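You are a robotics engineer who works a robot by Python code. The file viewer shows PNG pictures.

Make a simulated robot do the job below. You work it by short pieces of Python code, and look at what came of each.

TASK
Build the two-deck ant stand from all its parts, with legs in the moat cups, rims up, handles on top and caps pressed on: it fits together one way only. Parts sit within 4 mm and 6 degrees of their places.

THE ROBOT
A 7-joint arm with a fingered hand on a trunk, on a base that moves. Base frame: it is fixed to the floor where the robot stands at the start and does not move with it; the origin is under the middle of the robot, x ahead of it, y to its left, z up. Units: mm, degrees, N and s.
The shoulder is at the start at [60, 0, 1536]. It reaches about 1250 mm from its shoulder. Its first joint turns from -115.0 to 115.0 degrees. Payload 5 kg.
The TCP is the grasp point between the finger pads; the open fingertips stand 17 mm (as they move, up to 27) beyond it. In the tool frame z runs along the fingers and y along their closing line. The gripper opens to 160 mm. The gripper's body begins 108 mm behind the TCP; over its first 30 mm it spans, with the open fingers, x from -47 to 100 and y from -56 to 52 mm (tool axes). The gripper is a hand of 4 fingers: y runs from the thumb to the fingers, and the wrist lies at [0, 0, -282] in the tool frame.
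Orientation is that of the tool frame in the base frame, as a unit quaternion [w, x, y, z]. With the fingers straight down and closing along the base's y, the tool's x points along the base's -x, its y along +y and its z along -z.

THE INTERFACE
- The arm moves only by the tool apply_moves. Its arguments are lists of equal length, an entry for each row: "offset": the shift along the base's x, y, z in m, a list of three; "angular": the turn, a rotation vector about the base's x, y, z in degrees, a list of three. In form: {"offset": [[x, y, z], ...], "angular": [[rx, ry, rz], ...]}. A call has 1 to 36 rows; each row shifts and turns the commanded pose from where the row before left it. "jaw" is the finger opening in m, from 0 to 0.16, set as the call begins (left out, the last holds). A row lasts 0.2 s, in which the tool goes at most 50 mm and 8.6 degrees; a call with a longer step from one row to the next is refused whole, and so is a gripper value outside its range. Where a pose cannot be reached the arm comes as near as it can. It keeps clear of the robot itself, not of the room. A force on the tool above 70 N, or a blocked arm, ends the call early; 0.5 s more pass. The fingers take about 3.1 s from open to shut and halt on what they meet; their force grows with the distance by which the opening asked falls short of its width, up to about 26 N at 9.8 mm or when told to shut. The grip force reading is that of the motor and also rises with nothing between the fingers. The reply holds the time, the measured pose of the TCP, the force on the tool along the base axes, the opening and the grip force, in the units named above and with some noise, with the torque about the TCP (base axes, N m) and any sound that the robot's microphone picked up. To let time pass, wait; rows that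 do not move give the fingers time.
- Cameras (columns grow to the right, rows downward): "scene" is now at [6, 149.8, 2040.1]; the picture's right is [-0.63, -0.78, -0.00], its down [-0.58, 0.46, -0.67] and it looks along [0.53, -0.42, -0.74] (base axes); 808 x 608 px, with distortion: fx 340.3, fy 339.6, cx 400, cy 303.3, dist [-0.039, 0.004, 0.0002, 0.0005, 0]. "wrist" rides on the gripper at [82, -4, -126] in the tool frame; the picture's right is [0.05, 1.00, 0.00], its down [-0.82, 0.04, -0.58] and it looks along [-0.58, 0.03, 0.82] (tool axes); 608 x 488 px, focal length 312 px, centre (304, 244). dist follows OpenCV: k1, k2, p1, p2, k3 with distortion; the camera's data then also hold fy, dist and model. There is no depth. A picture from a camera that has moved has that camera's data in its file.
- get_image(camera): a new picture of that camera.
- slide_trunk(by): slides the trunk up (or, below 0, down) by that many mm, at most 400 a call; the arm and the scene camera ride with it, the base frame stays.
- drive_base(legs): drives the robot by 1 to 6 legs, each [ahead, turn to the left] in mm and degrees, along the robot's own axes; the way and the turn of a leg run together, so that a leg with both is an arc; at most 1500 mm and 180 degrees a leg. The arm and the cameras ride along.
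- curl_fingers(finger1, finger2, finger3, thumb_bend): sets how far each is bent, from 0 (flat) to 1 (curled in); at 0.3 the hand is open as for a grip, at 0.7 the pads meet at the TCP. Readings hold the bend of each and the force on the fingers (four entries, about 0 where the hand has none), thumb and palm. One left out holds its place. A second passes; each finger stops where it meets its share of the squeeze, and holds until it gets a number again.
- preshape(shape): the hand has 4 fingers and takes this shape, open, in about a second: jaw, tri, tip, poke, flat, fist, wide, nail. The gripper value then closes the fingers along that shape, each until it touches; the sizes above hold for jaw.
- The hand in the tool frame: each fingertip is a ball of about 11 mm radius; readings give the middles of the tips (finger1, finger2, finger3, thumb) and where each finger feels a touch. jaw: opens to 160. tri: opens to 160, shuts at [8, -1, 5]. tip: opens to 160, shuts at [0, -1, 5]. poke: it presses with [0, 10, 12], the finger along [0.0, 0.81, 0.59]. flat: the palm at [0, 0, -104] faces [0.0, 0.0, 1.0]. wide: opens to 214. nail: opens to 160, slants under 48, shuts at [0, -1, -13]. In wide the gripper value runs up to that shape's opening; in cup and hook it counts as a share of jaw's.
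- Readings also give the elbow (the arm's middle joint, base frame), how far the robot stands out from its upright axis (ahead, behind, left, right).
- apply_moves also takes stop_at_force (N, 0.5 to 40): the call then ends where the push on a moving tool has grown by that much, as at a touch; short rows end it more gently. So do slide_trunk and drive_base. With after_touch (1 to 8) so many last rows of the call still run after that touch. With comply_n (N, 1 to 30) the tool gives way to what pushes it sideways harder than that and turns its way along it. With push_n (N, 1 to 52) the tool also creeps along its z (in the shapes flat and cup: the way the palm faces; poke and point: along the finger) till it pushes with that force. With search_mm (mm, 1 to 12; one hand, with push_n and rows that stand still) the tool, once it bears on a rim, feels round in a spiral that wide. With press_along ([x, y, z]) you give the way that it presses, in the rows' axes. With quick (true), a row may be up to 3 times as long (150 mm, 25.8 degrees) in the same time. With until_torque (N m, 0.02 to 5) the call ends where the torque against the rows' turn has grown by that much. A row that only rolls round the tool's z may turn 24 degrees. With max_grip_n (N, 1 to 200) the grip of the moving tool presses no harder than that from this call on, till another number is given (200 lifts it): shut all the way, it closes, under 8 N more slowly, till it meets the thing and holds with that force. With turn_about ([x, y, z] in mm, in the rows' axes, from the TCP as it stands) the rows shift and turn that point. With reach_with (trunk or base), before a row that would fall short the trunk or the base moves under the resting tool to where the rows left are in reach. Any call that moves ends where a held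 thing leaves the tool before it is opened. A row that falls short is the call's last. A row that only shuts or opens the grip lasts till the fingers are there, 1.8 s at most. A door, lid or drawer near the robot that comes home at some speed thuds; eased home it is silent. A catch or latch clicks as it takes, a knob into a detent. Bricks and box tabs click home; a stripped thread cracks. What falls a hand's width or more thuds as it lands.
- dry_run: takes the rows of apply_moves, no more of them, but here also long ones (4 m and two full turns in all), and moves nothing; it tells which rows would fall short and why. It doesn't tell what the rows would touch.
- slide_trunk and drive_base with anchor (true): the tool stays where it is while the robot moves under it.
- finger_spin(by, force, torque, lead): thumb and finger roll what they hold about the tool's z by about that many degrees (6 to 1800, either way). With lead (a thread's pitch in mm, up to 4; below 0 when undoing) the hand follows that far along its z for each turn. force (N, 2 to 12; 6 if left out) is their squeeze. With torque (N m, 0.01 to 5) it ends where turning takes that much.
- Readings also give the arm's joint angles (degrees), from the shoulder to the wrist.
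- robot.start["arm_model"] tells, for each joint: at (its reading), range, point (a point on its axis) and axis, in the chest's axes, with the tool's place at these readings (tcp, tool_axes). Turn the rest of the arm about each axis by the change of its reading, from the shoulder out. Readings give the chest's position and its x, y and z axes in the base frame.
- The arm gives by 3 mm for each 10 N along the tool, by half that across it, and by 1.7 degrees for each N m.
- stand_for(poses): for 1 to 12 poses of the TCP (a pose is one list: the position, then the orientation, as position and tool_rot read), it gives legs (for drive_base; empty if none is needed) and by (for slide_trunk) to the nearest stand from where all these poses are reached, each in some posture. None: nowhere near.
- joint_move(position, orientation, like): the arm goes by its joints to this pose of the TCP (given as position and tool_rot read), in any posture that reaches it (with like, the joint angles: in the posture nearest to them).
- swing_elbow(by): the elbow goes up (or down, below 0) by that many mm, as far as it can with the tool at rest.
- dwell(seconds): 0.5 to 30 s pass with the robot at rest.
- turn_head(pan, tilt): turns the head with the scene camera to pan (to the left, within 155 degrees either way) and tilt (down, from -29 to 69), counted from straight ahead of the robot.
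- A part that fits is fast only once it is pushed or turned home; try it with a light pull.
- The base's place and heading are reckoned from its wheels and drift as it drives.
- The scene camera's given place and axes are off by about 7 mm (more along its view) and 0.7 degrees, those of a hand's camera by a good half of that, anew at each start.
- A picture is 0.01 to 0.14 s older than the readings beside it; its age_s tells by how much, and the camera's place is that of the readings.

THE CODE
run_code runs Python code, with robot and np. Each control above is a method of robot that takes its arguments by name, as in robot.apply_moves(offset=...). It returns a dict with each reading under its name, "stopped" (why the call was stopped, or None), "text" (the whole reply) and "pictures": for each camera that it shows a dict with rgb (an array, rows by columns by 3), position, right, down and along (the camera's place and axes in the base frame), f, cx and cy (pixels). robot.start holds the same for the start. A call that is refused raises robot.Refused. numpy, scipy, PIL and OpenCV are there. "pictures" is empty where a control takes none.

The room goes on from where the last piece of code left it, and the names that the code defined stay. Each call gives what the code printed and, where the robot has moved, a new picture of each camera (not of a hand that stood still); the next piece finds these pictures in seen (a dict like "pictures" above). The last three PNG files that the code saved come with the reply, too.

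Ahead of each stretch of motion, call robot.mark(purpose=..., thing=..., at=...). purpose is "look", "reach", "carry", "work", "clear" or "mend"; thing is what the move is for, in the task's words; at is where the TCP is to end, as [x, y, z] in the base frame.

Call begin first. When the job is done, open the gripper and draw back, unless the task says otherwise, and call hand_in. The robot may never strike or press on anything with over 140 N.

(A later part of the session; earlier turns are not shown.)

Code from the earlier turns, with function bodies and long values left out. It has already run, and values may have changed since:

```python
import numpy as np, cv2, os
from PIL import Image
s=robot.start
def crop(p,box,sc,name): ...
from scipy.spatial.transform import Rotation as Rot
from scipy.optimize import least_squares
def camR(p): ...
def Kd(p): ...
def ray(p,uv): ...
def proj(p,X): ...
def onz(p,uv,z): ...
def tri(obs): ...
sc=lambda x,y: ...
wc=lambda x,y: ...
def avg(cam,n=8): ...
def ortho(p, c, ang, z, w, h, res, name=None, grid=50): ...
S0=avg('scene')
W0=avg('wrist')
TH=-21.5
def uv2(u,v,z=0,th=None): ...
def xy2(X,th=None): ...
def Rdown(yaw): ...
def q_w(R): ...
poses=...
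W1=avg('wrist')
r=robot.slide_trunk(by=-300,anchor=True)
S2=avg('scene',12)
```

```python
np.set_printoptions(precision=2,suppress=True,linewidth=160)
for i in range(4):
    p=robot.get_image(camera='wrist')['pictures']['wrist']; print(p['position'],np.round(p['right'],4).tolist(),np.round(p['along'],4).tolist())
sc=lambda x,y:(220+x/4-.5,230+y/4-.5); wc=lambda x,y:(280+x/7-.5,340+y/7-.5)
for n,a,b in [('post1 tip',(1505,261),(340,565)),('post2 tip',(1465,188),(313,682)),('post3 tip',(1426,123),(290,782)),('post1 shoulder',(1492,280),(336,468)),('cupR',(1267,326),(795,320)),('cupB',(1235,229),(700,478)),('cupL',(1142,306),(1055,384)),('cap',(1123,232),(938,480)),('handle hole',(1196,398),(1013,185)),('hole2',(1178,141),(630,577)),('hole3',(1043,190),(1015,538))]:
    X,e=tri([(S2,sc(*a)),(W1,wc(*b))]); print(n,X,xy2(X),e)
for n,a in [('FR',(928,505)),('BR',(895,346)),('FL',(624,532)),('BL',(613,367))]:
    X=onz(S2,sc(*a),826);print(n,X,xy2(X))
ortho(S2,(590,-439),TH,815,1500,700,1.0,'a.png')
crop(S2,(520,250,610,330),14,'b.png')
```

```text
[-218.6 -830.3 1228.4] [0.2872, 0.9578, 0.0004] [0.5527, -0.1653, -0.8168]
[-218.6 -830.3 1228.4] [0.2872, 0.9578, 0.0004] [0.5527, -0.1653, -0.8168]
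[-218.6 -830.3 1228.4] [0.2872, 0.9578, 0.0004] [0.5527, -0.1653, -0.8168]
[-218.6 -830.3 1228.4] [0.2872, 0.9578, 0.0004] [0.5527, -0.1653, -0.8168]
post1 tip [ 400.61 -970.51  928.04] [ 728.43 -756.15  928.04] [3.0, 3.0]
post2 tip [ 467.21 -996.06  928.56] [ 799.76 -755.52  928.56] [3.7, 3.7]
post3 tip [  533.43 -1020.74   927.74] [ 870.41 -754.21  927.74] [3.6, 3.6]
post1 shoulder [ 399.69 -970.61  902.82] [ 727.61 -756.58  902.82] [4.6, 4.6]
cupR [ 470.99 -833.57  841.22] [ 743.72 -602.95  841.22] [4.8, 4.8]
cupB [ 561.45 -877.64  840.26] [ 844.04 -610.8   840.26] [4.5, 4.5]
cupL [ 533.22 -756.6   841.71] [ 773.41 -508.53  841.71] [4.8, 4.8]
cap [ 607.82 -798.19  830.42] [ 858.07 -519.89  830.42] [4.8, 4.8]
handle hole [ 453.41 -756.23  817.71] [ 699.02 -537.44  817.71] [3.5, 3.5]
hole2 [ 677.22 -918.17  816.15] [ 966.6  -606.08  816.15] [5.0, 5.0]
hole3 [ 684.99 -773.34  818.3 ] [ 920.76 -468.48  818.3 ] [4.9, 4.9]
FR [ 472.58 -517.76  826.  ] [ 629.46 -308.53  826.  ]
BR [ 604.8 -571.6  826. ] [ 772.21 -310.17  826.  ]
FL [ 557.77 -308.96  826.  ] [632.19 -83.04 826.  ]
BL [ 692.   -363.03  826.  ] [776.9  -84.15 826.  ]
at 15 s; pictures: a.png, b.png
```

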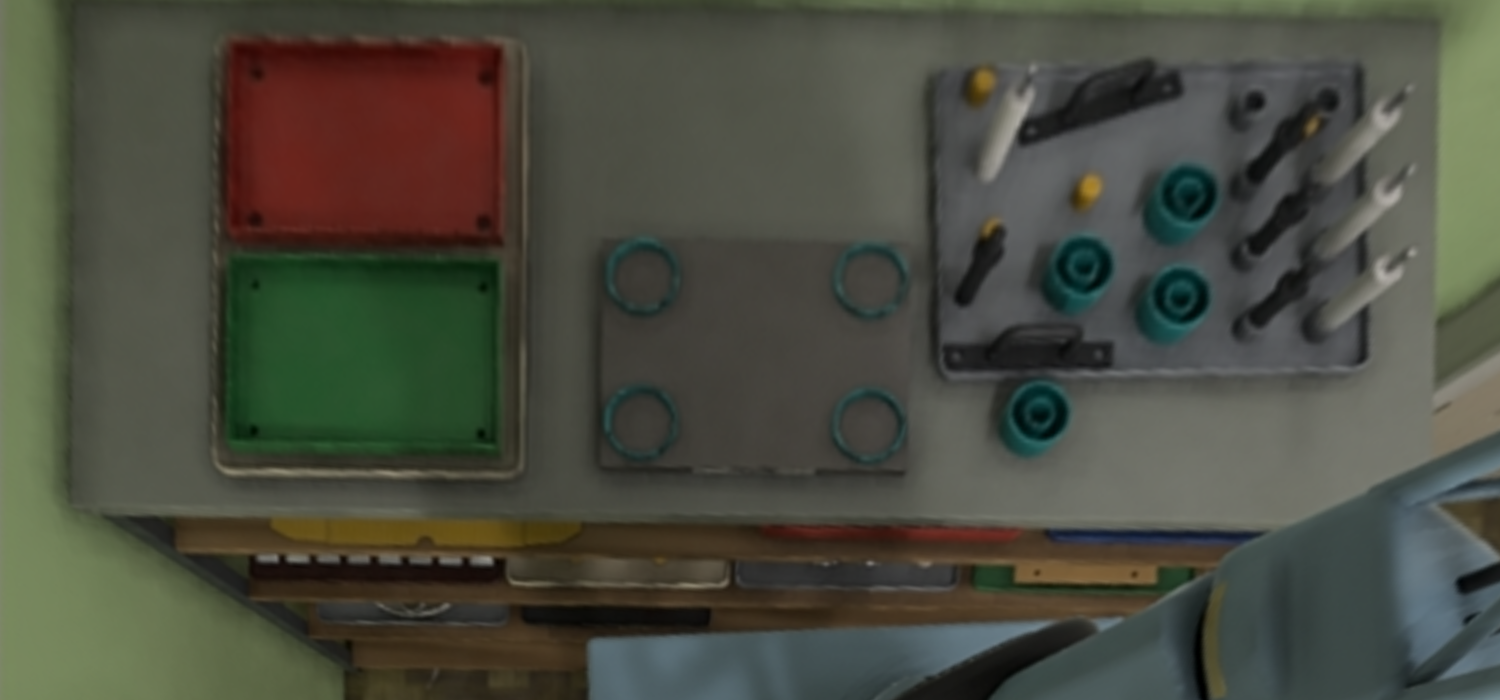

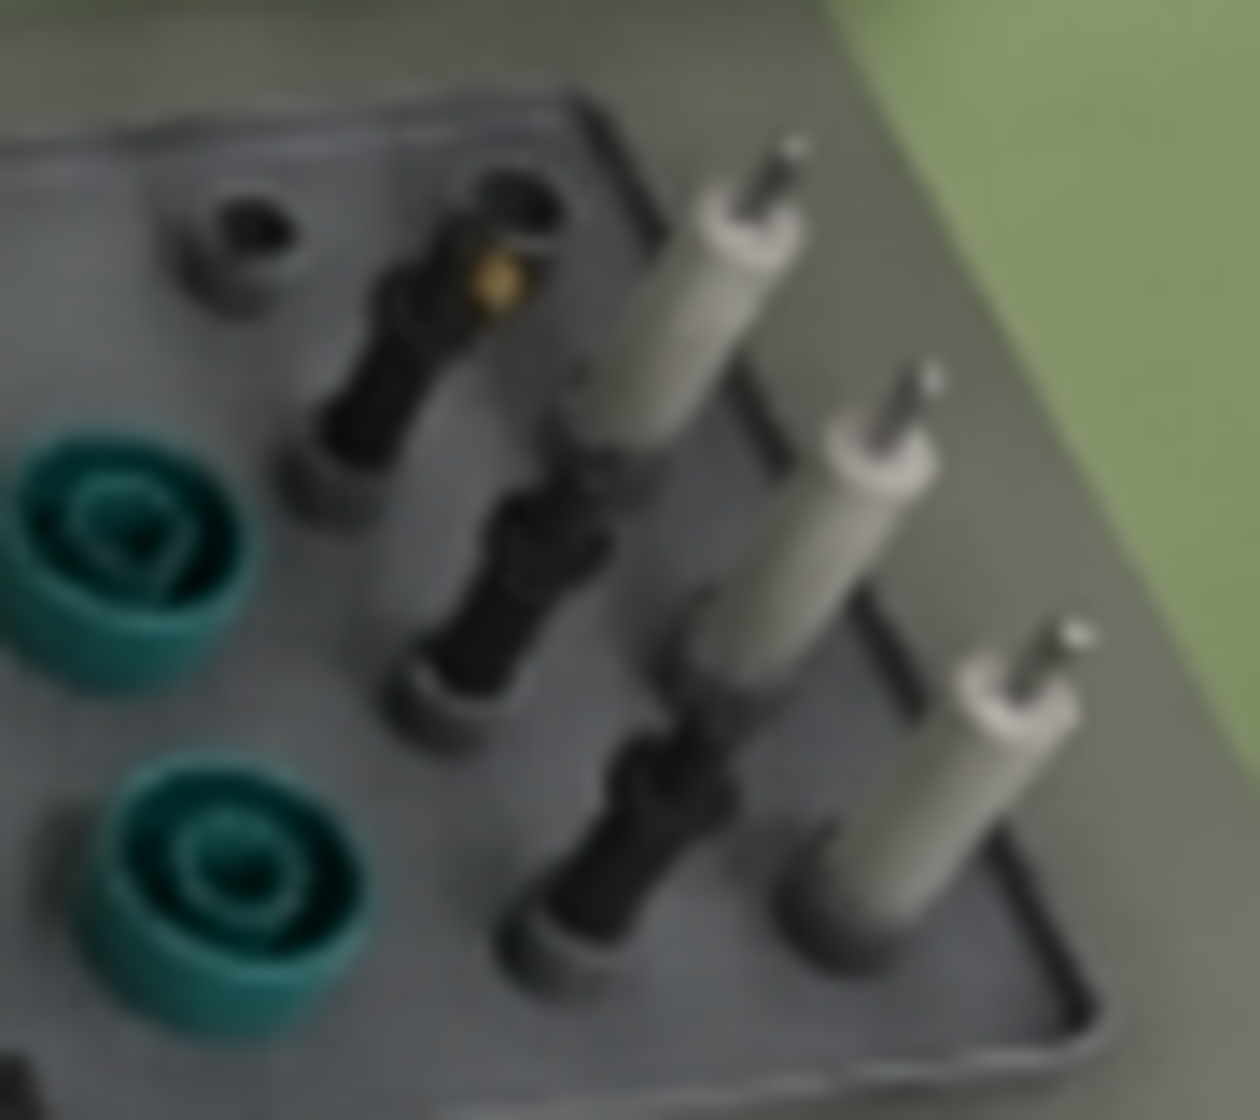

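```python
from scipy.spatial.transform import Slerp
LAST=r; LOG=[]
def Rq(q): return Rot.from_quat([q[1],q[2],q[3],q[0]])
am=s['arm_model']
def fk(q,chest):
    T=np.eye(4);pts=[]
    for i in range(7):
        p=np.array(am['point'][i]);a=np.array(am['axis'][i]);a=a/np.linalg.norm(a)
        pts.append((T@np.r_[p,1])[:3])
        Rm=Rot.from_rotvec(a*np.radians(q[i]-am['at'][i])).as_matrix()
        M=np.eye(4);M[:3,:3]=Rm;M[:3,3]=p-Rm@p;T=T@M
    C=np.array(chest['chest axes']).T;c=np.array(chest['chest position'])
    return C@(T@np.r_[am['tcp'],1])[:3]+c, Rot.from_matrix(C@T[:3,:3]@np.array(am['tool_axes']).T), np.array(pts)@C.T+c
print(fk(r['joint angles'],r)[0],r['position'])
def note(r,show=True):
    global LAST
    LAST=r; LOG.append({k:v for k,v in r.items() if k not in('pictures',)})
    if show:
        X=np.array(r['position']); R=Rq(r['tool_rot']).as_matrix()
        print('t',r['time_s'],'uvz',xy2(X).round(1),'yaw',round(np.degrees(np.arctan2(-R[1,0],-R[0,0]))-TH,1),'tilt',round(np.degrees(np.arccos(min(1,-R[2,2]))),1),'F',xy2(r['contact_force']).round(1),'M',xy2(r['moment']).round(2),'w',r['width'],'g',r['grasp_force'],'ff',r['finger forces'],'stop',r['stopped'])
        print('   q',r['joint angles'],'tips',r['fingertips'])
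        for k in r:
            if k not in ('time_s','position','tool_rot','contact_force','moment','width','grasp_force','shape','bend','finger forces','fingertips','joint angles','elbow','trunk travel left (down, up)','robot x, y, heading','stands out','chest position','chest axes','head pan, tilt','text','pictures','stopped'): print('   ',k,r[k])
    return r
def RD(yaw): return Rdown(TH+yaw)   # yaw counted from the table's u axis
def plan(p0,R0,wps,vmax=45,wmax=8.0,blend=30,acc=18):
    # wps: list of (pos(base), Rot); rounded corners, eased ends
    P=[np.array(p0,float)]+[np.array(w[0],float) for w in wps]; Rs=[R0]+[w[1] for w in wps]
    pts=[];rv=[]
    for i in range(len(P)-1):
        d=np.linalg.norm(P[i+1]-P[i]);an=np.degrees((Rs[i+1]*Rs[i].inv()).magnitude())
        n=max(int(max(d,an*vmax/wmax)),1)
        sl=Slerp([0,1],Rot.concatenate([Rs[i],Rs[i+1]]))
        t=np.arange(n)/n
        pts+=list(P[i]+t[:,None]*(P[i+1]-P[i])); rv+=list(sl(t).as_quat())
    pts.append(P[-1]);rv.append(Rs[-1].as_quat())
    pts=np.array(pts);rv=np.array(rv)
    for i in range(1,len(rv)):
        if rv[i]@rv[i-1]<0: rv[i]=-rv[i]
    N=len(pts);po=pts.copy();ro=rv.copy()
    for i in range(N):
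        h=min(int(blend),i,N-1-i); po[i]=pts[i-h:i+h+1].mean(0); ro[i]=rv[i-h:i+h+1].mean(0)
    L=N-1;n=1
    while True:
        st=np.array([min(vmax,acc*(k+1),acc*(n-k)) for k in range(n)],float)
        if st.sum()>=L: break
        n+=1
    ss=np.r_[0,np.cumsum(st)]/st.sum()*L
    PP=np.stack([np.interp(ss,np.arange(N),po[:,k]) for k in range(3)],1)
    RR=Rot.from_quat(np.stack([np.interp(ss,np.arange(N),ro[:,k]) for k in range(4)],1))
    off=(np.diff(PP,axis=0)/1000).tolist(); ang=[np.degrees((RR[i+1]*RR[i].inv()).as_rotvec()).tolist() for i in range(n)]
    return off,ang
def cur(): return np.array(LAST['position'],float),Rq(LAST['tool_rot'])
p0,R0=cur()
off,ang=plan(p0,R0,[(uv2(450,-680,1080),RD(0)),(uv2(655,-470,1020),RD(0))],blend=100)
print(len(off)); print(robot.dry_run(offset=off,angular=ang)['text'])
def ik(p,R,q0,w=0.02):
    lo=np.array(am['range'])[:,0];hi=np.array(am['range'])[:,1]
    def f(q):
        X,Rr,_=fk(q,LAST); return np.r_[X-p,np.degrees((Rr*R.inv()).as_rotvec())*5,w*(q-q0),0.05*q[2]]
    o=least_squares(f,np.clip(q0,lo+1,hi-1),bounds=(lo,hi)); return o.x,np.linalg.norm(o.fun[:6])
q=np.array(r['joint angles'])
for u,v,z,y in [(655,-470,1020,0),(655,-470,830,0),(655,-470,830,90),(655,-470,830,-90),(744,-603,830,90),(744,-603,830,-90),(630,-83,850,0),(630,-83,850,90),(630,-83,850,-90),(920,190,830,0),(920,190,830,90),(920,190,830,-90)]:
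    q1,e=ik(uv2(u,v,z),RD(y),np.array([10,50,0,100,0,30,80.]));print((u,v,z,y),q1.round(),round(e,1))
```

```text
[-141.98 -853.53 1103.27] [-141.8, -854.8, 1103.6]
16
would fall short: row 16 (row 16: joint 6, 7 at its end (1 is at the shoulder); short by 13.0 mm and 0.0 degrees; another posture of the arm reaches the last pose; with reach_with the robot looks for a place from which the rows are in reach)
fingertips at the last pose, as now bent (base frame): [[442.0, -582.0, 1014.0], [470.0, -593.0, 1014.0], [498.0, -604.0, 1014.0], [403.0, -762.0, 1015.0]]
(655, -470, 1020, 0) [  37.   20.   14.  133.  -11.   27. -102.] 0.0
(655, -470, 830, 0) [ 36.  45.  13. 132. -64.  10. -51.] 0.1
(655, -470, 830, 90) [ 20.  44.  -5. 132.  37.   6. 122.] 0.0
(655, -470, 830, -90) [ 30.  44.   6. 132. -45.   6.  21.] 0.0
(744, -603, 830, 90) [ 25.  49.  -9. 112.  20.  20. 131.] 0.0
(744, -603, 830, -90) [ 42.  50.  11. 112. -25.  21.  -9.] 0.0
(630, -83, 850, 0) [-15.  42.  13. 133. -56.  10.  -8.] 0.0
(630, -83, 850, 90) [-35.  42.  -9. 133.  47.   9. 163.] 0.0
(630, -83, 850, -90) [-22.  41.   4. 133. -26.   7.  54.] 0.0
(920, 190, 830, 0) [-27.  67.  12.  66. -15.  48. -46.] 0.0
(920, 190, 830, 90) [-66.  91. -76.  72.  90.  75. 172.] 26.7
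(920, 190, 830, -90) [-31.  67.   6.  66.  -7.  47.  39.] 0.0
at 15 s; pictures: scene, wrist
```

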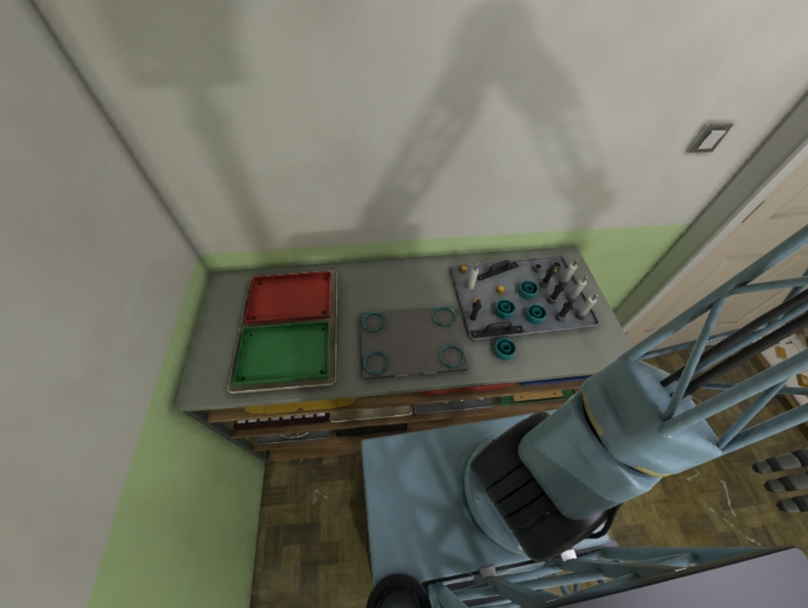

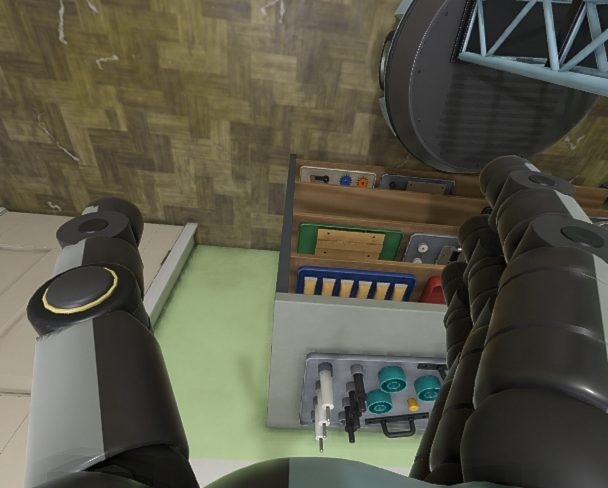

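```python
PICS=[]
def snap(tag,n=3):
    p=avg('wrist',n); p['tag']=tag; p['read']={k:v for k,v in LAST.items() if k not in('pictures','text')}; PICS.append(p); return p
def go(wps,jaw=None,check=True,show=True,**kw):
    pk={k:kw.pop(k) for k in('vmax','wmax','blend','acc') if k in kw}
    p0,R0=cur()
    W=[(uv2(*w[:3]),RD(w[3]) if not isinstance(w[3],Rot) else w[3]) for w in wps]
    off,ang=plan(p0,R0,W,**pk)
    if check:
        t=robot.dry_run(offset=off[:36],angular=ang[:36])['text']
        if 'would fall short' in t and not t.startswith('no'): 
            print('DRY:',t); raise RuntimeError('short')
    if jaw is not None: kw['jaw']=jaw/1000
    for i in range(0,len(off),36):
        r=robot.apply_moves(offset=off[i:i+36],angular=ang[i:i+36],**kw)
        if r['stopped']: break
    return note(r,show)
wps=[(420,-690,1080,85),(645,-470,1000,180)]
off,ang=plan(*cur(),[(uv2(*w[:3]),RD(w[3])) for w in wps],blend=100)
print(len(off),robot.dry_run(offset=off,angular=ang)['text'])
robot.mark(purpose='reach',thing='moat cup 1',at=uv2(645,-470,1000).tolist())
note(robot.preshape(shape='tip'))
```

```text
24 every row is in reach
fingertips at the last pose, as now bent (base frame): [[423.0, -768.0, 993.0], [395.0, -757.0, 993.0], [367.0, -746.0, 993.0], [462.0, -588.0, 995.0]]
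t 15.7 uvz [ 180.5 -847.3 1104.2] yaw 1.8 tilt 0.1 F [-0.5 -0.4 -0.6] M [0.   0.   0.01] w 159.7 g 0.0 ff [0.1, 0.0, 0.1, 0.1, 0.0, 0.1] stop None
   q [67.6, 23.1, -35.3, 117.7, 18.8, 44.7, 155.7] tips [[29.7, 121.2, -13.0], [1.0, 89.7, 5.5], [-30.1, 121.3, -11.9], [0.1, -93.1, 4.1]]
at 16 s; pictures: scene, wrist
```

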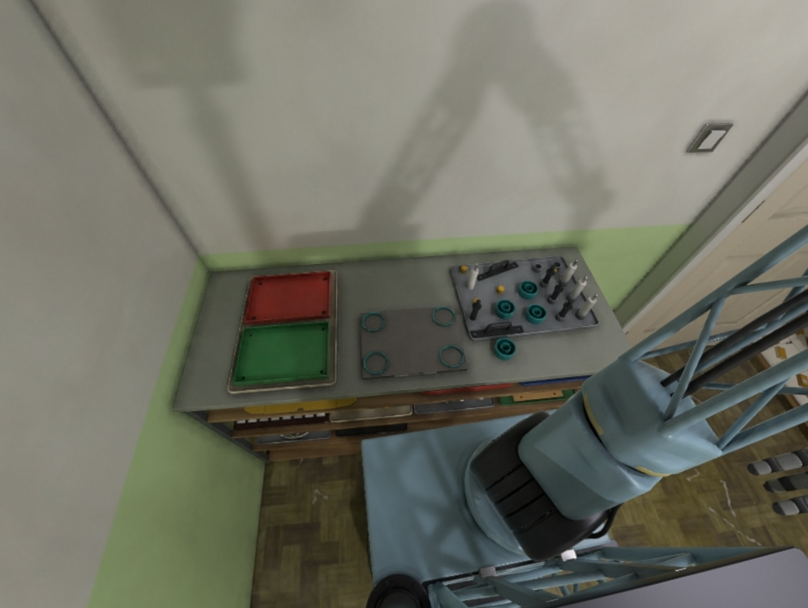

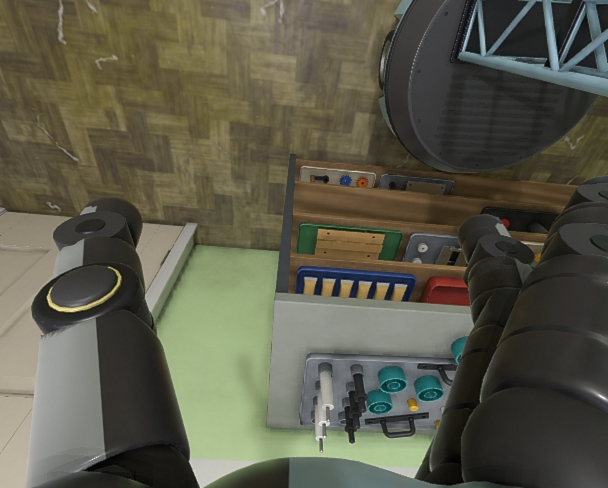

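```python
snap('w2')
go([(560,-600,1040,80)],jaw=130); A=snap('way1')
go([(645,-470,960,180)],jaw=110); B=snap('cup1 hover')
crop(A,(0,0,608,488),2,'a.png');crop(B,(0,0,608,488),2,'b.png')
```

```text
t 18.5 uvz [ 560.4 -598.2 1039.5] yaw 79.9 tilt 0.5 F [-0.5 -0.7 -0.8] M [0.01 0.   0.03] w 128.8 g 0.3 ff [0.1, 0.0, 0.0, 0.1, 0.0, 0.1] stop None
   q [34.2, 16.8, -11.2, 134.4, 5.8, 29.2, 141.9] tips [[30.6, 124.9, -15.9], [0.1, 75.7, 7.2], [-29.9, 124.7, -14.6], [0.0, -77.3, 3.6]]
    joints allow a turn about the tool's z of [90.0, -360.0]
t 22.0 uvz [ 646.7 -470.3  959.3] yaw 180.1 tilt 0.4 F [-0.9 -0.4  0.3] M [ 0.01 -0.02 -0.01] w 110.5 g 0.0 ff [0.1, 0.1, 0.1, 0.0, 0.0, 0.1] stop None
   q [35.7, 26.9, 12.6, 134.8, -17.3, 20.0, 83.7] tips [[29.1, 124.3, -14.7], [-0.2, 65.4, 7.5], [-30.0, 123.8, -14.7], [-0.2, -67.4, 4.7]]
    joints allow a turn about the tool's z of [170.0, -310.0]
at 22 s; pictures: scene, wrist, a.png, b.png
```

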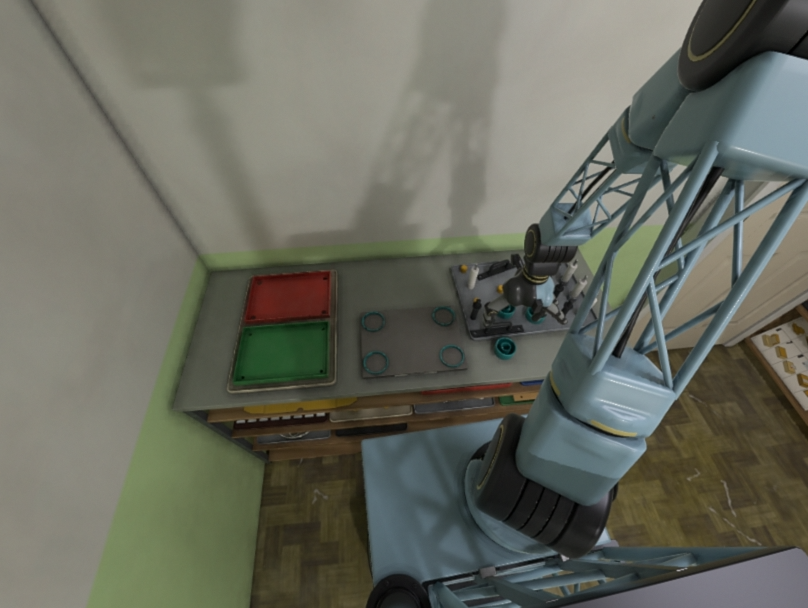

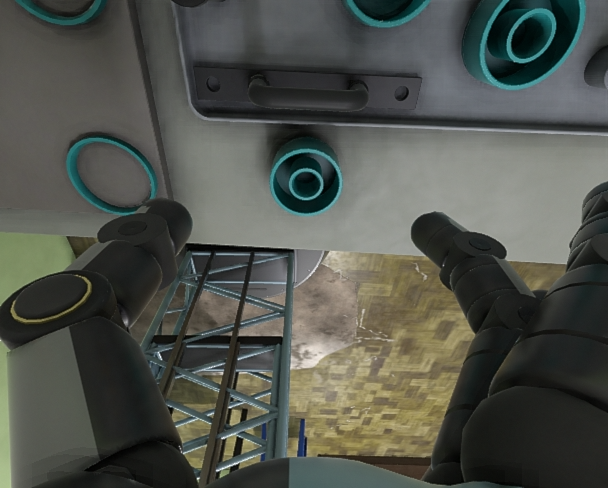

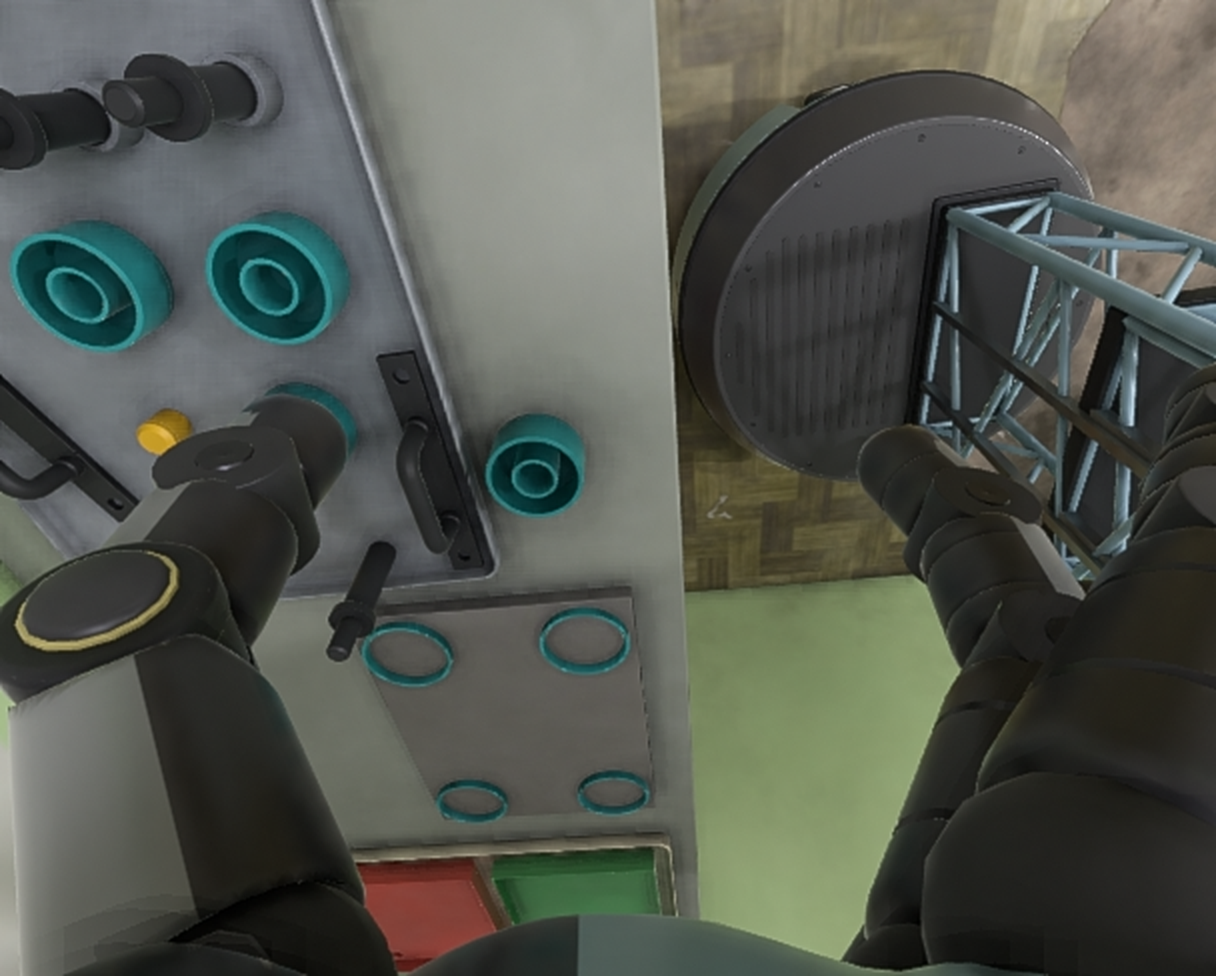

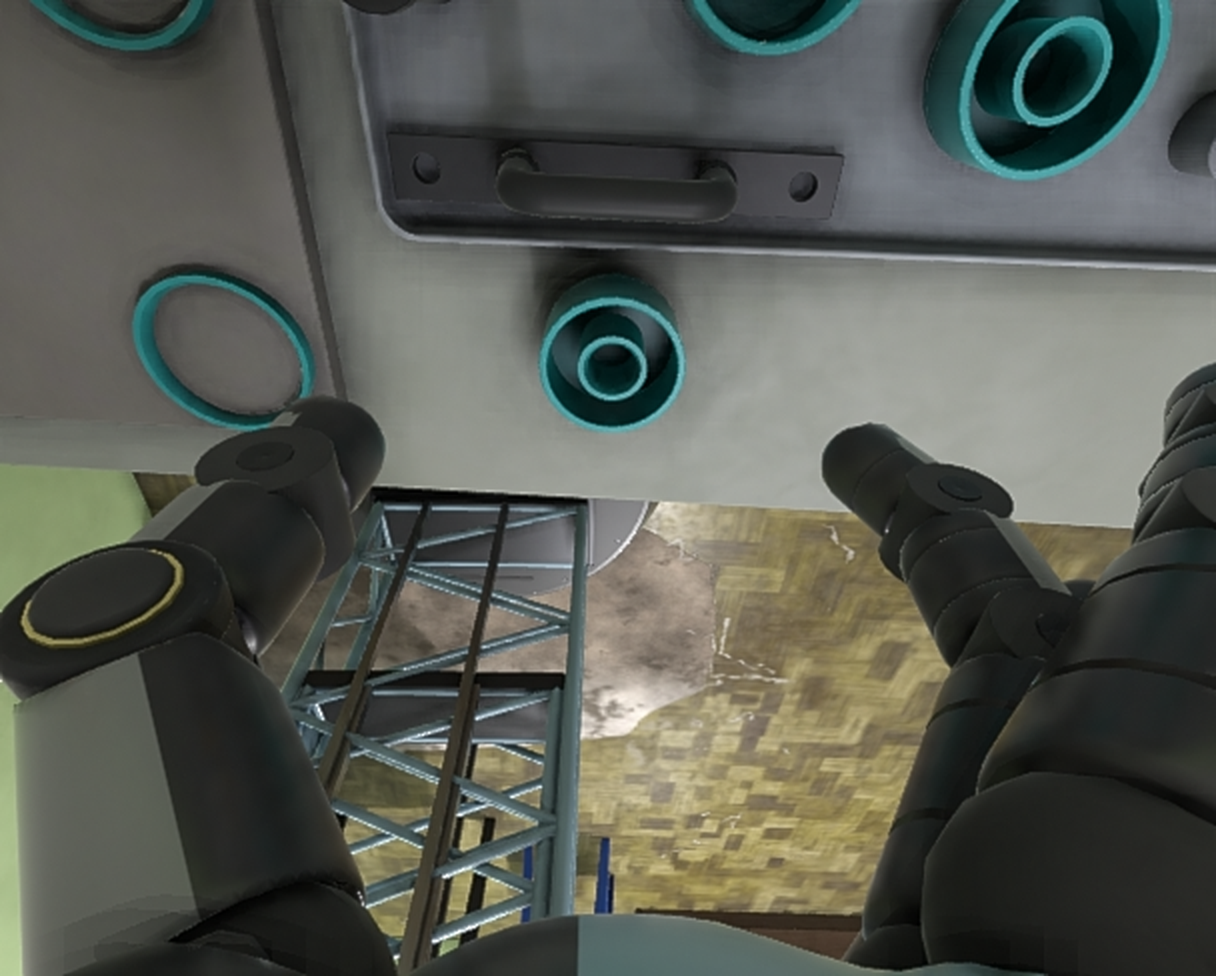

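```python
from scipy.ndimage import map_coordinates
# work in the table frame (u,v,z) from here on
RT=Rot.from_euler('z',-TH,degrees=True).as_matrix()
CAL=np.zeros(7)  # wrist mount correction: shift in camera axes (mm), turn (deg), focal share %
def tf(p,cal=None,d=None):
    cal=CAL if cal is None else cal
    R=RT@camR(p); o=RT@np.array(p['position'],float); q=dict(p)
    if 'dist' not in p:
        o=o+R@cal[:3]; R=R@Rot.from_rotvec(np.radians(cal[3:6])).as_matrix(); q['f']=p['f']*(1+cal[6]/100)
        if d is None: d=p.get('d')
        if d is not None: o=o+d[:3]; R=Rot.from_rotvec(np.radians(d[3:])).as_matrix()@R
    q['position']=o;q['right'],q['down'],q['along']=R.T
    return q
def onzs(q,uv,z):
    uv=np.atleast_2d(np.array(uv,float)); K,d=Kd(q)
    n=cv2.undistortPoints(uv[:,None,:],K,d)[:,0] if d.any() else (uv-K[:2,2])/np.diag(K)[:2]
    v=np.c_[n,np.ones(len(n))]@np.array([q['right'],q['down'],q['along']]); o=q['position']
    return o+v*((z-o[2])/v[:,2])[:,None]
def circ(c,r,n=90):
    a=np.arange(n)*2*np.pi/n; return np.c_[c[0]+r*np.cos(a),c[1]+r*np.sin(a),np.full(n,c[2])]
def tealf(p):
    f=p['rgb'].astype(float); return np.clip((f[...,1]+f[...,2])/2-f[...,0],0,None)*0.5+ (f[...,1]+f[...,2])/2*(((f[...,1]+f[...,2])/2-f[...,0])>25)
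def ridge(p,c,r,w=4,n=72,F=None,it=3,minv=130):
    q=tf(p); F=tealf(p) if F is None else F; c=np.array(c,float)
    for k in range(it):
        ts=np.linspace(-w,w,41); a=np.arange(n)*2*np.pi/n; pts=[]
        for an in a:
            e=np.array([np.cos(an),np.sin(an),0]); uv=proj(q,c+(r+ts)[:,None]*e)
            if uv.min()<1 or uv[:,0].max()>F.shape[1]-2 or uv[:,1].max()>F.shape[0]-2: continue
            v=map_coordinates(F,[uv[:,1],uv[:,0]],order=1); i=v.argmax()
            if v[i]<minv: continue
            lo=max(v[:i+1].min(),v[i:].min()); th=(v[i]+lo)/2
            if v[i]-lo<20: continue
            i0=i;i1=i
            while i0>0 and v[i0-1]>th:i0-=1
            while i1<40 and v[i1+1]>th:i1+=1
            ww=np.minimum(v[i0:i1+1]-th,(v[i]-th)*.5); pts.append((uv[i0:i1+1]*ww[:,None]).sum(0)/ww.sum())
        pts=np.array(pts)
        if len(pts)<8: return None,None,None
        P=onzs(q,pts,c[2])
        o=least_squares(lambda x:np.hypot(P[:,0]-x[0],P[:,1]-x[1])-x[2],[c[0],c[1],r],loss='cauchy',f_scale=.3)
        c[:2]=o.x[:2]; r=o.x[2]; w=max(w*0.7,3)
    return pts[np.abs(o.fun)<1.0],c,r
def over(p,curves,box=(0,0,608,488),sc=2,name='a.png',pts=[],gain=1.0):
    q=tf(p); im=np.array(Image.fromarray(p['rgb']).crop(box).resize((int((box[2]-box[0])*sc),int((box[3]-box[1])*sc)),Image.BICUBIC))
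    if gain!=1: im=(255*(im/255.)**(1/gain)).astype(np.uint8)
    for C in curves:
        for x,y in (proj(q,C)-box[:2]+.5)*sc-.5:
            if abs(x)<5000 and abs(y)<5000: cv2.circle(im,(int(round(x)),int(round(y))),1,(255,0,0),-1)
    for x,y in pts: cv2.circle(im,(int((x-box[0]+.5)*sc),int((y-box[1]+.5)*sc)),1,(255,255,0),-1)
    if name: Image.fromarray(im).save(name)
    return im
h=lambda x,y:(x/2-.25,y/2-.25)
for n,a,b in [('cupF',(535,478),(612,367)),('cupR',(268,286),(1062,70)),('FR',(584,642),(222,352)),('h1R',(402,376),(803,186)),('h1L',(464,553),(426,167))]:
    print(n,*tri([(tf(A),h(*a)),(tf(B),h(*b))]))
for p in PICS:
    X=np.array(p['read']['position']);R=Rq(p['read']['tool_rot']); print(R.inv().apply(p['position']-X),np.degrees((R.inv()*Rot.from_matrix(camR(p))).as_rotvec()))
```

```text
cupF [ 620.9  -474.73  847.4 ] [0.1, 0.1]
cupR [ 728.99 -607.18  852.5 ] [0.0, 0.0]
FR [ 614.55 -311.57  836.15] [0.8, 0.8]
h1R [ 688.49 -542.3   828.04] [0.3, 0.3]
h1L [ 687.76 -402.44  824.94] [0.7, 0.7]
[  80.06   -4.06 -123.52] [-28.25 -26.62  84.1 ]
[  83.43   -4.62 -124.04] [-28.08 -26.75  83.99]
[  81.58   -2.67 -124.71] [-28.19 -26.69  84.07]
at 22 s; pictures: none, as the robot has not moved
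```

```python
OBS=[]  # (picture, object, radius key, pixels)
OBJ={} # name: [u,v,zkey]
PAR={'zcupF':847.5,'zcup':852.,'zring':836.,'rout':28.5,'rin':12.5,'rring':35.}
def addobs(p,name,rks,px=None,w=5,**kw):
    for rk in rks:
        c=np.array([*OBJ[name][:2],PAR[OBJ[name][2]]])
        if px is not None: c=onzs(tf(p),px,c[2])[0]
        pts,c,r=ridge(p,c,PAR[rk],w=w,**kw)
        if pts is None: print('none',name,rk); continue
        print(p['tag'],name,rk,len(pts),c.round(1),round(r,2)); OBS.append((p,name,rk,pts))
OBJ.update(cupF=[621,-474.7,'zcupF'],cupR=[729,-607,'zcup'],FR=[614.5,-311.5,'zring'])
for n,px,zk in [('cupB',(77,295),'zcup'),('BR',(407,655),'zring'),('FL',(613,793),'zring'),('BL',(472,802),'zring')]:
    OBJ[n]=[*onzs(tf(A),h(*px),PAR[zk])[0,:2],zk]
OBJ['cupL']=[760,-512,'zcup']
print(OBJ)
for n in('cupF','cupR','cupB'): addobs(A,n,['rout','rin'])
for n in('FR','BR','FL','BL'): addobs(A,n,['rring'],w=7,minv=110)
for n in('cupF','cupR'): addobs(B,n,['rout','rin'])
addobs(B,'cupL',['rout'],w=7)
for n in('FR','BR'): addobs(B,n,['rring'],w=7)
over(A,[],pts=np.vstack([o[3] for o in OBS if o[0] is A]),box=(0,80,360,430),sc=3.5)
over(B,[],pts=np.vstack([o[3] for o in OBS if o[0] is B]),box=(0,0,608,240),sc=2.5,name='b.png');
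```

```text
{'cupF': [621, -474.7, 'zcupF'], 'cupR': [729, -607, 'zcup'], 'FR': [614.5, -311.5, 'zring'], 'cupB': [np.float64(825.7177269454078), np.float64(-614.6578484228382), 'zcup'], 'BR': [np.float64(754.7735407887578), np.float64(-315.24068955731275), 'zring'], 'FL': [np.float64(618.3413263083364), np.float64(-96.0565563885192), 'zring'], 'BL': [np.float64(757.6732668799834), np.float64(-97.69359905886779), 'zring'], 'cupL': [760, -512, 'zcup']}
way1 cupF rout 67 [ 621.  -474.6  847.5] 28.26
way1 cupF rin 72 [ 621.2 -474.4  847.5] 12.7
way1 cupR rout 72 [ 728.7 -606.6  852. ] 28.38
way1 cupR rin 72 [ 728.9 -606.6  852. ] 12.7
way1 cupB rout 72 [ 825.4 -614.5  852. ] 28.42
way1 cupB rin 72 [ 825.5 -614.4  852. ] 12.71
way1 FR rring 55 [ 615.  -309.8  836. ] 33.13
way1 BR rring 61 [ 756.  -312.2  836. ] 33.11
way1 FL rring 30 [618.7 -90.  836. ] 32.72
way1 BL rring 22 [759.3 -93.5 836. ] 32.83
cup1 hover cupF rout 72 [ 620.  -474.8  847.5] 28.37
cup1 hover cupF rin 72 [ 620.1 -474.8  847.5] 12.79
cup1 hover cupR rout 50 [ 728.  -607.7  852. ] 28.48
cup1 hover cupR rin 72 [ 728.1 -607.6  852. ] 12.82
cup1 hover cupL rout 18 [ 758.1 -515.2  852. ] 28.67
cup1 hover FR rring 64 [ 610.8 -310.5  836. ] 33.63
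none BR rring
at 22 s; pictures: a.png, b.png
```

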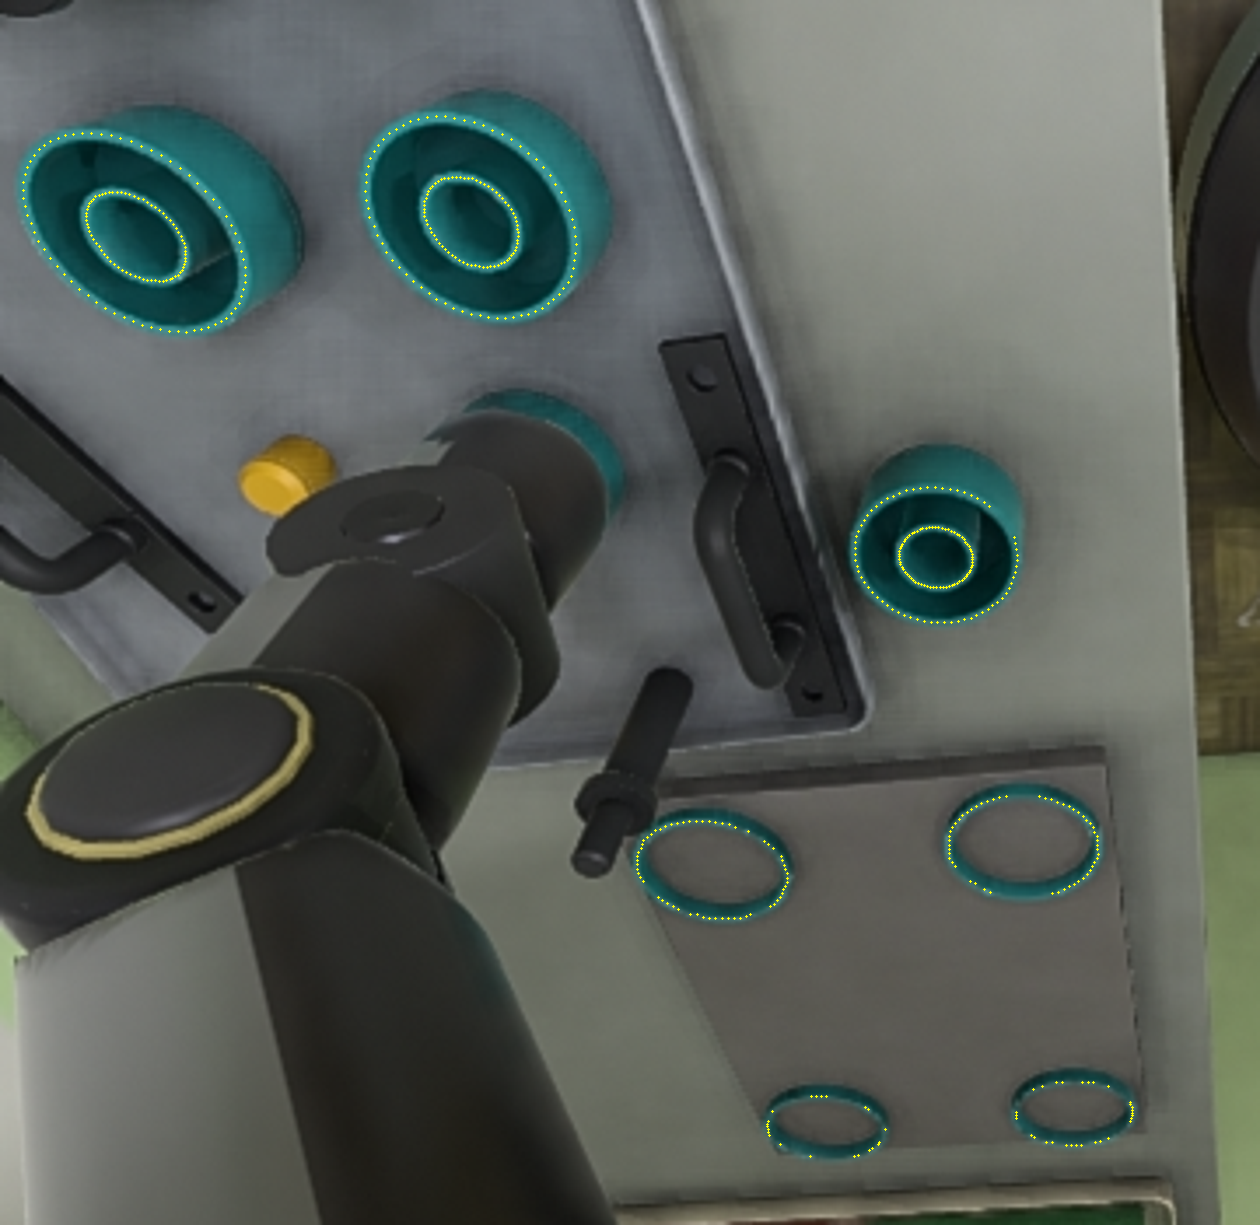

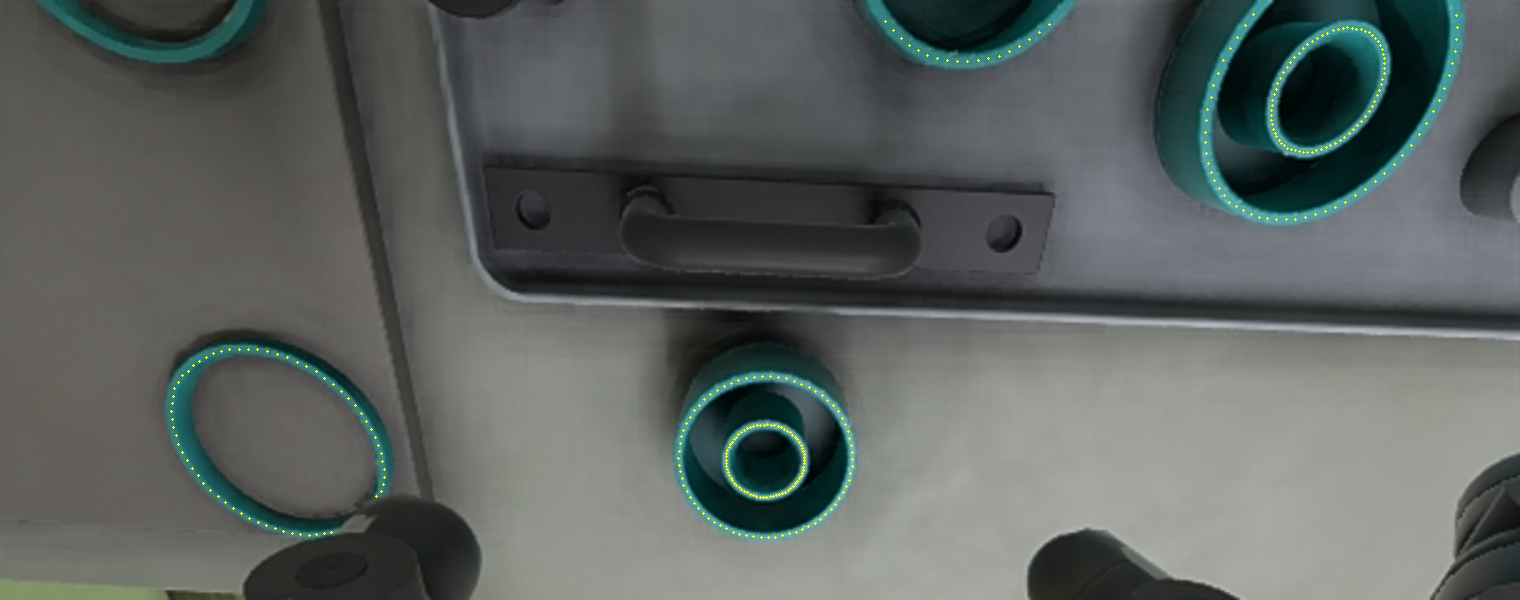

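```python
PTS=[] # (picture, point name, pixel)
PT={}
FIXP={}
def BA(verbose=True,sp=0.4,sr=0.06):
    global CAL
    pics=[]
    for o in OBS+PTS:
        if not any(o[0] is p for p in pics): pics.append(o[0])
    on=[n for n in OBJ if any(o[1]==n for o in OBS)]; pk=list(PAR); pn=list(PT)
    x0=np.r_[CAL,np.ravel([OBJ[n][:2] for n in on]),[PAR[k] for k in pk],np.ravel([PT[n] for n in pn]),np.ravel([p.get('d',np.zeros(6)) for p in pics])]
    def un(x):
        i=7;O={n:x[i+2*k:i+2*k+2] for k,n in enumerate(on)};i+=2*len(on)
        P=dict(zip(pk,x[i:i+len(pk)]));i+=len(pk)
        Q={n:x[i+3*k:i+3*k+3] for k,n in enumerate(pn)};i+=3*len(pn)
        return x[:7],O,P,Q,x[i:].reshape(-1,6)
    def f(x,det=False):
        cal,O,P,Q,D=un(x); qs={id(p):tf(p,cal,d) for p,d in zip(pics,D)}; R=[]
        for p,n,rk,pts in OBS:
            q=qs[id(p)]; X=onzs(q,pts,P[OBJ[n][2]]); e=np.hypot(*(X[:,:2]-O[n]).T)-P[rk]
            dist=np.linalg.norm(X.mean(0)-q['position']); sg=dist/312*0.3*max(1,dist/(q['position'][2]-X[0,2]))
            R.append(e/sg*min(1,np.sqrt(15/len(e))))
            if det: print('  ',p['tag'],n,rk,'rms %.2f mean %.2f'%(e.std(),e.mean()))
        for p,n,uv in PTS:
            e=proj(qs[id(p)],Q[n])[0]-uv; R.append(e/0.5)
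            if det: print('  ',p['tag'],n,e)
        R+=[cal[:3]/2.5,cal[3:6]/0.3,cal[6:]/0.3,(D[:,:3]/sp).ravel(),(D[:,3:]/sr).ravel(),np.array([(P[k]-PAR[k])/50 for k in pk]),np.array([(P[k]-v[0])/v[1] for k,v in FIXP.items()])]
        return np.concatenate(R)
    o=least_squares(f,x0,loss='soft_l1',f_scale=2.5); cal,O,P,Q,D=un(o.x)
    sd=np.sqrt(np.diag(np.linalg.pinv(o.jac.T@o.jac))); scal,sO,sP,sQ,_=un(sd)
    CAL=cal.copy()
    for n in on: OBJ[n][:2]=list(map(float,O[n]))
    PAR.update({k:float(v) for k,v in P.items()}); PT.update({k:v.copy() for k,v in Q.items()})
    for p,d in zip(pics,D): p['d']=d.copy()
    print('cal',cal,'+-',scal); print({n:(O[n].round(1).tolist(),round(float(sO[n].max()),1)) for n in on}); print({k:(round(float(P[k]),2),round(float(sP[k]),1)) for k in pk})
    if pn: print({n:(Q[n].round(1).tolist(),round(float(sQ[n].max()),1)) for n in pn})
    print('D',{p['tag']:d.round(2).tolist() for p,d in zip(pics,D)})
    if verbose: f(o.x,True)
BA()
def tipsw(rd):
    return (Rq(rd['tool_rot']).apply(np.array(rd['fingertips']))+rd['position'])@RT.T
def sph(p,c,r,n=60):
    o=tf(p)['position'];v=c-o;d=np.linalg.norm(v);v/=d;a=np.cross(v,[0,0,1.]);a/=np.linalg.norm(a);b=np.cross(v,a);t=np.arange(n)*2*np.pi/n
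    return c+r/np.sqrt(1-(r/d)**2)*(np.cos(t)[:,None]*a+np.sin(t)[:,None]*b)
over(B,[sph(B,c,11) for c in tipsw(B['read'])],box=(90,160,520,300),sc=3.5,gain=1.6);
```

```text
cal [-0.13  0.17  0.17 -0.23  0.05  0.05 -0.08] +- [1.01 1.99 2.26 0.13 0.18 0.24 0.28]
{'cupF': ([620.4, -474.9], 0.7), 'cupR': ([726.9, -605.9], 1.6), 'FR': ([613.5, -315.6], 1.7), 'cupB': ([822.5, -613.7], 2.4), 'BR': ([751.7, -318.2], 2.1), 'FL': ([617.5, -98.5], 4.0), 'BL': ([755.5, -102.0], 4.2), 'cupL': ([756.3, -514.8], 1.8)}
{'zcupF': (851.24, 3.2), 'zcup': (855.53, 3.2), 'zring': (844.19, 3.3), 'rout': (28.07, 0.2), 'rin': (12.62, 0.1), 'rring': (32.54, 0.3)}
D {'way1': [0.0, 0.0, 0.02, 0.0, 0.0, 0.02], 'cup1 hover': [-0.0, -0.0, -0.02, -0.0, 0.01, -0.02]}
   way1 cupF rout rms 0.19 mean -0.01
   way1 cupF rin rms 0.13 mean -0.00
   way1 cupR rout rms 0.13 mean 0.03
   way1 cupR rin rms 0.13 mean -0.05
   way1 cupB rout rms 0.13 mean 0.06
   way1 cupB rin rms 0.13 mean -0.05
   way1 FR rring rms 0.24 mean 0.03
   way1 BR rring rms 0.28 mean -0.02
   way1 FL rring rms 0.46 mean -0.13
   way1 BL rring rms 0.34 mean -0.17
   cup1 hover cupF rout rms 0.10 mean -0.06
   cup1 hover cupF rin rms 0.07 mean 0.01
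   cup1 hover cupR rout rms 0.08 mean 0.04
   cup1 hover cupR rin rms 0.08 mean 0.03
   cup1 hover cupL rout rms 0.06 mean 0.00
   cup1 hover FR rring rms 0.19 mean 0.02
at 22 s; pictures: a.png
```

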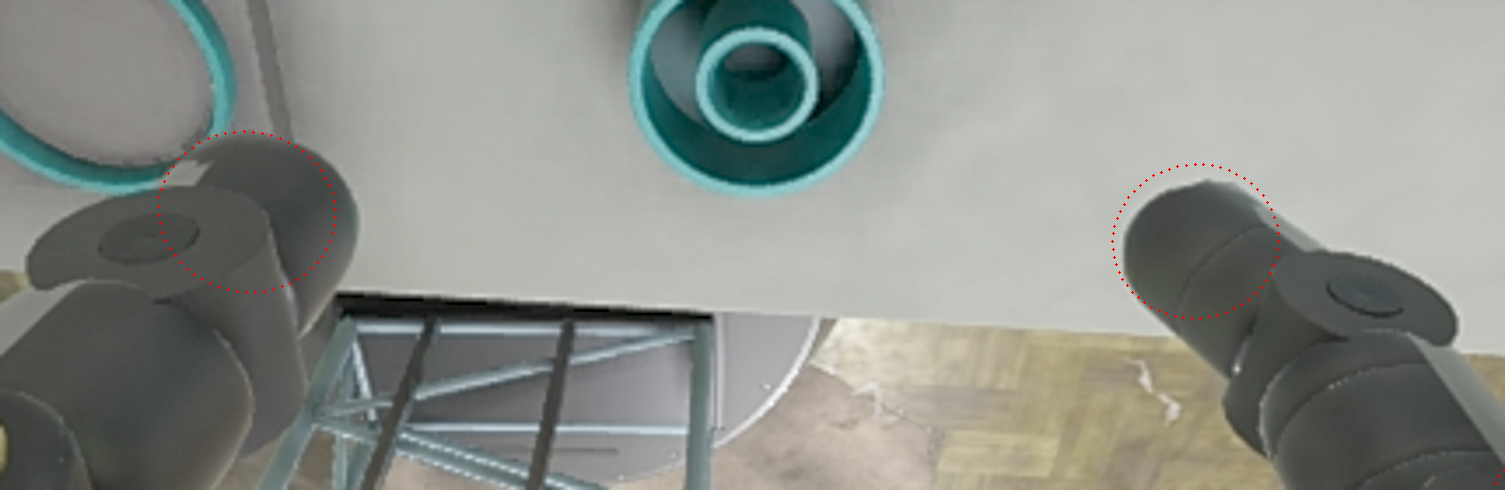

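```python
robot.mark(purpose='reach',thing='moat cup 1',at=uv2(620.4,-474.9,849).tolist())
go([(620.4,-474.9,905,180),(620.4,-474.9,849,180)],jaw=84,vmax=30,acc=12); C=snap('cup1 at')
addobs(C,'cupF',['rout','rin'])
BA(False)
```

```text
t 23.6 uvz [ 620.5 -474.2  849.7] yaw 179.8 tilt 0.1 F [ 0.1 -0.2 -0.4] M [ 0.02 -0.01  0.02] w 83.4 g 0.1 ff [0.0, 0.0, 0.0, 0.1, 0.0, 0.0] stop None
   q [28.7, 40.4, 2.4, 136.3, -23.2, 3.8, 88.2] tips [[29.7, 122.2, -12.4], [-0.1, 51.9, 5.4], [-30.1, 123.2, -13.2], [-0.3, -55.2, 4.4]]
    joints allow a turn about the tool's z of [180.0, -310.0]
cup1 at cupF rout 58 [ 620.2 -472.9  851.2] 27.64
cup1 at cupF rin 72 [ 620.3 -472.9  851.2] 12.51
cal [ 0.76 -1.48 -1.02 -0.31 -0.05  0.1  -0.03] +- [0.97 1.69 2.17 0.12 0.17 0.24 0.27]
{'cupF': ([620.6, -474.3], 0.6), 'cupR': ([727.9, -606.8], 1.1), 'FR': ([613.9, -313.3], 1.1), 'cupB': ([824.4, -614.9], 1.5), 'BR': ([753.6, -316.0], 1.6), 'FL': ([618.4, -93.5], 2.4), 'BL': ([758.0, -97.1], 2.7), 'cupL': ([757.8, -515.0], 1.2)}
{'zcupF': (848.61, 2.7), 'zcup': (852.88, 2.7), 'zring': (841.56, 2.8), 'rout': (28.33, 0.1), 'rin': (12.77, 0.1), 'rring': (32.94, 0.2)}
D {'way1': [-0.03, -0.01, 0.14, 0.02, 0.01, 0.03], 'cup1 hover': [-0.3, 0.75, -0.27, 0.04, 0.01, -0.05], 'cup1 at': [0.33, -0.73, 0.12, -0.03, -0.02, 0.02]}
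at 24 s; pictures: scene, wrist
```

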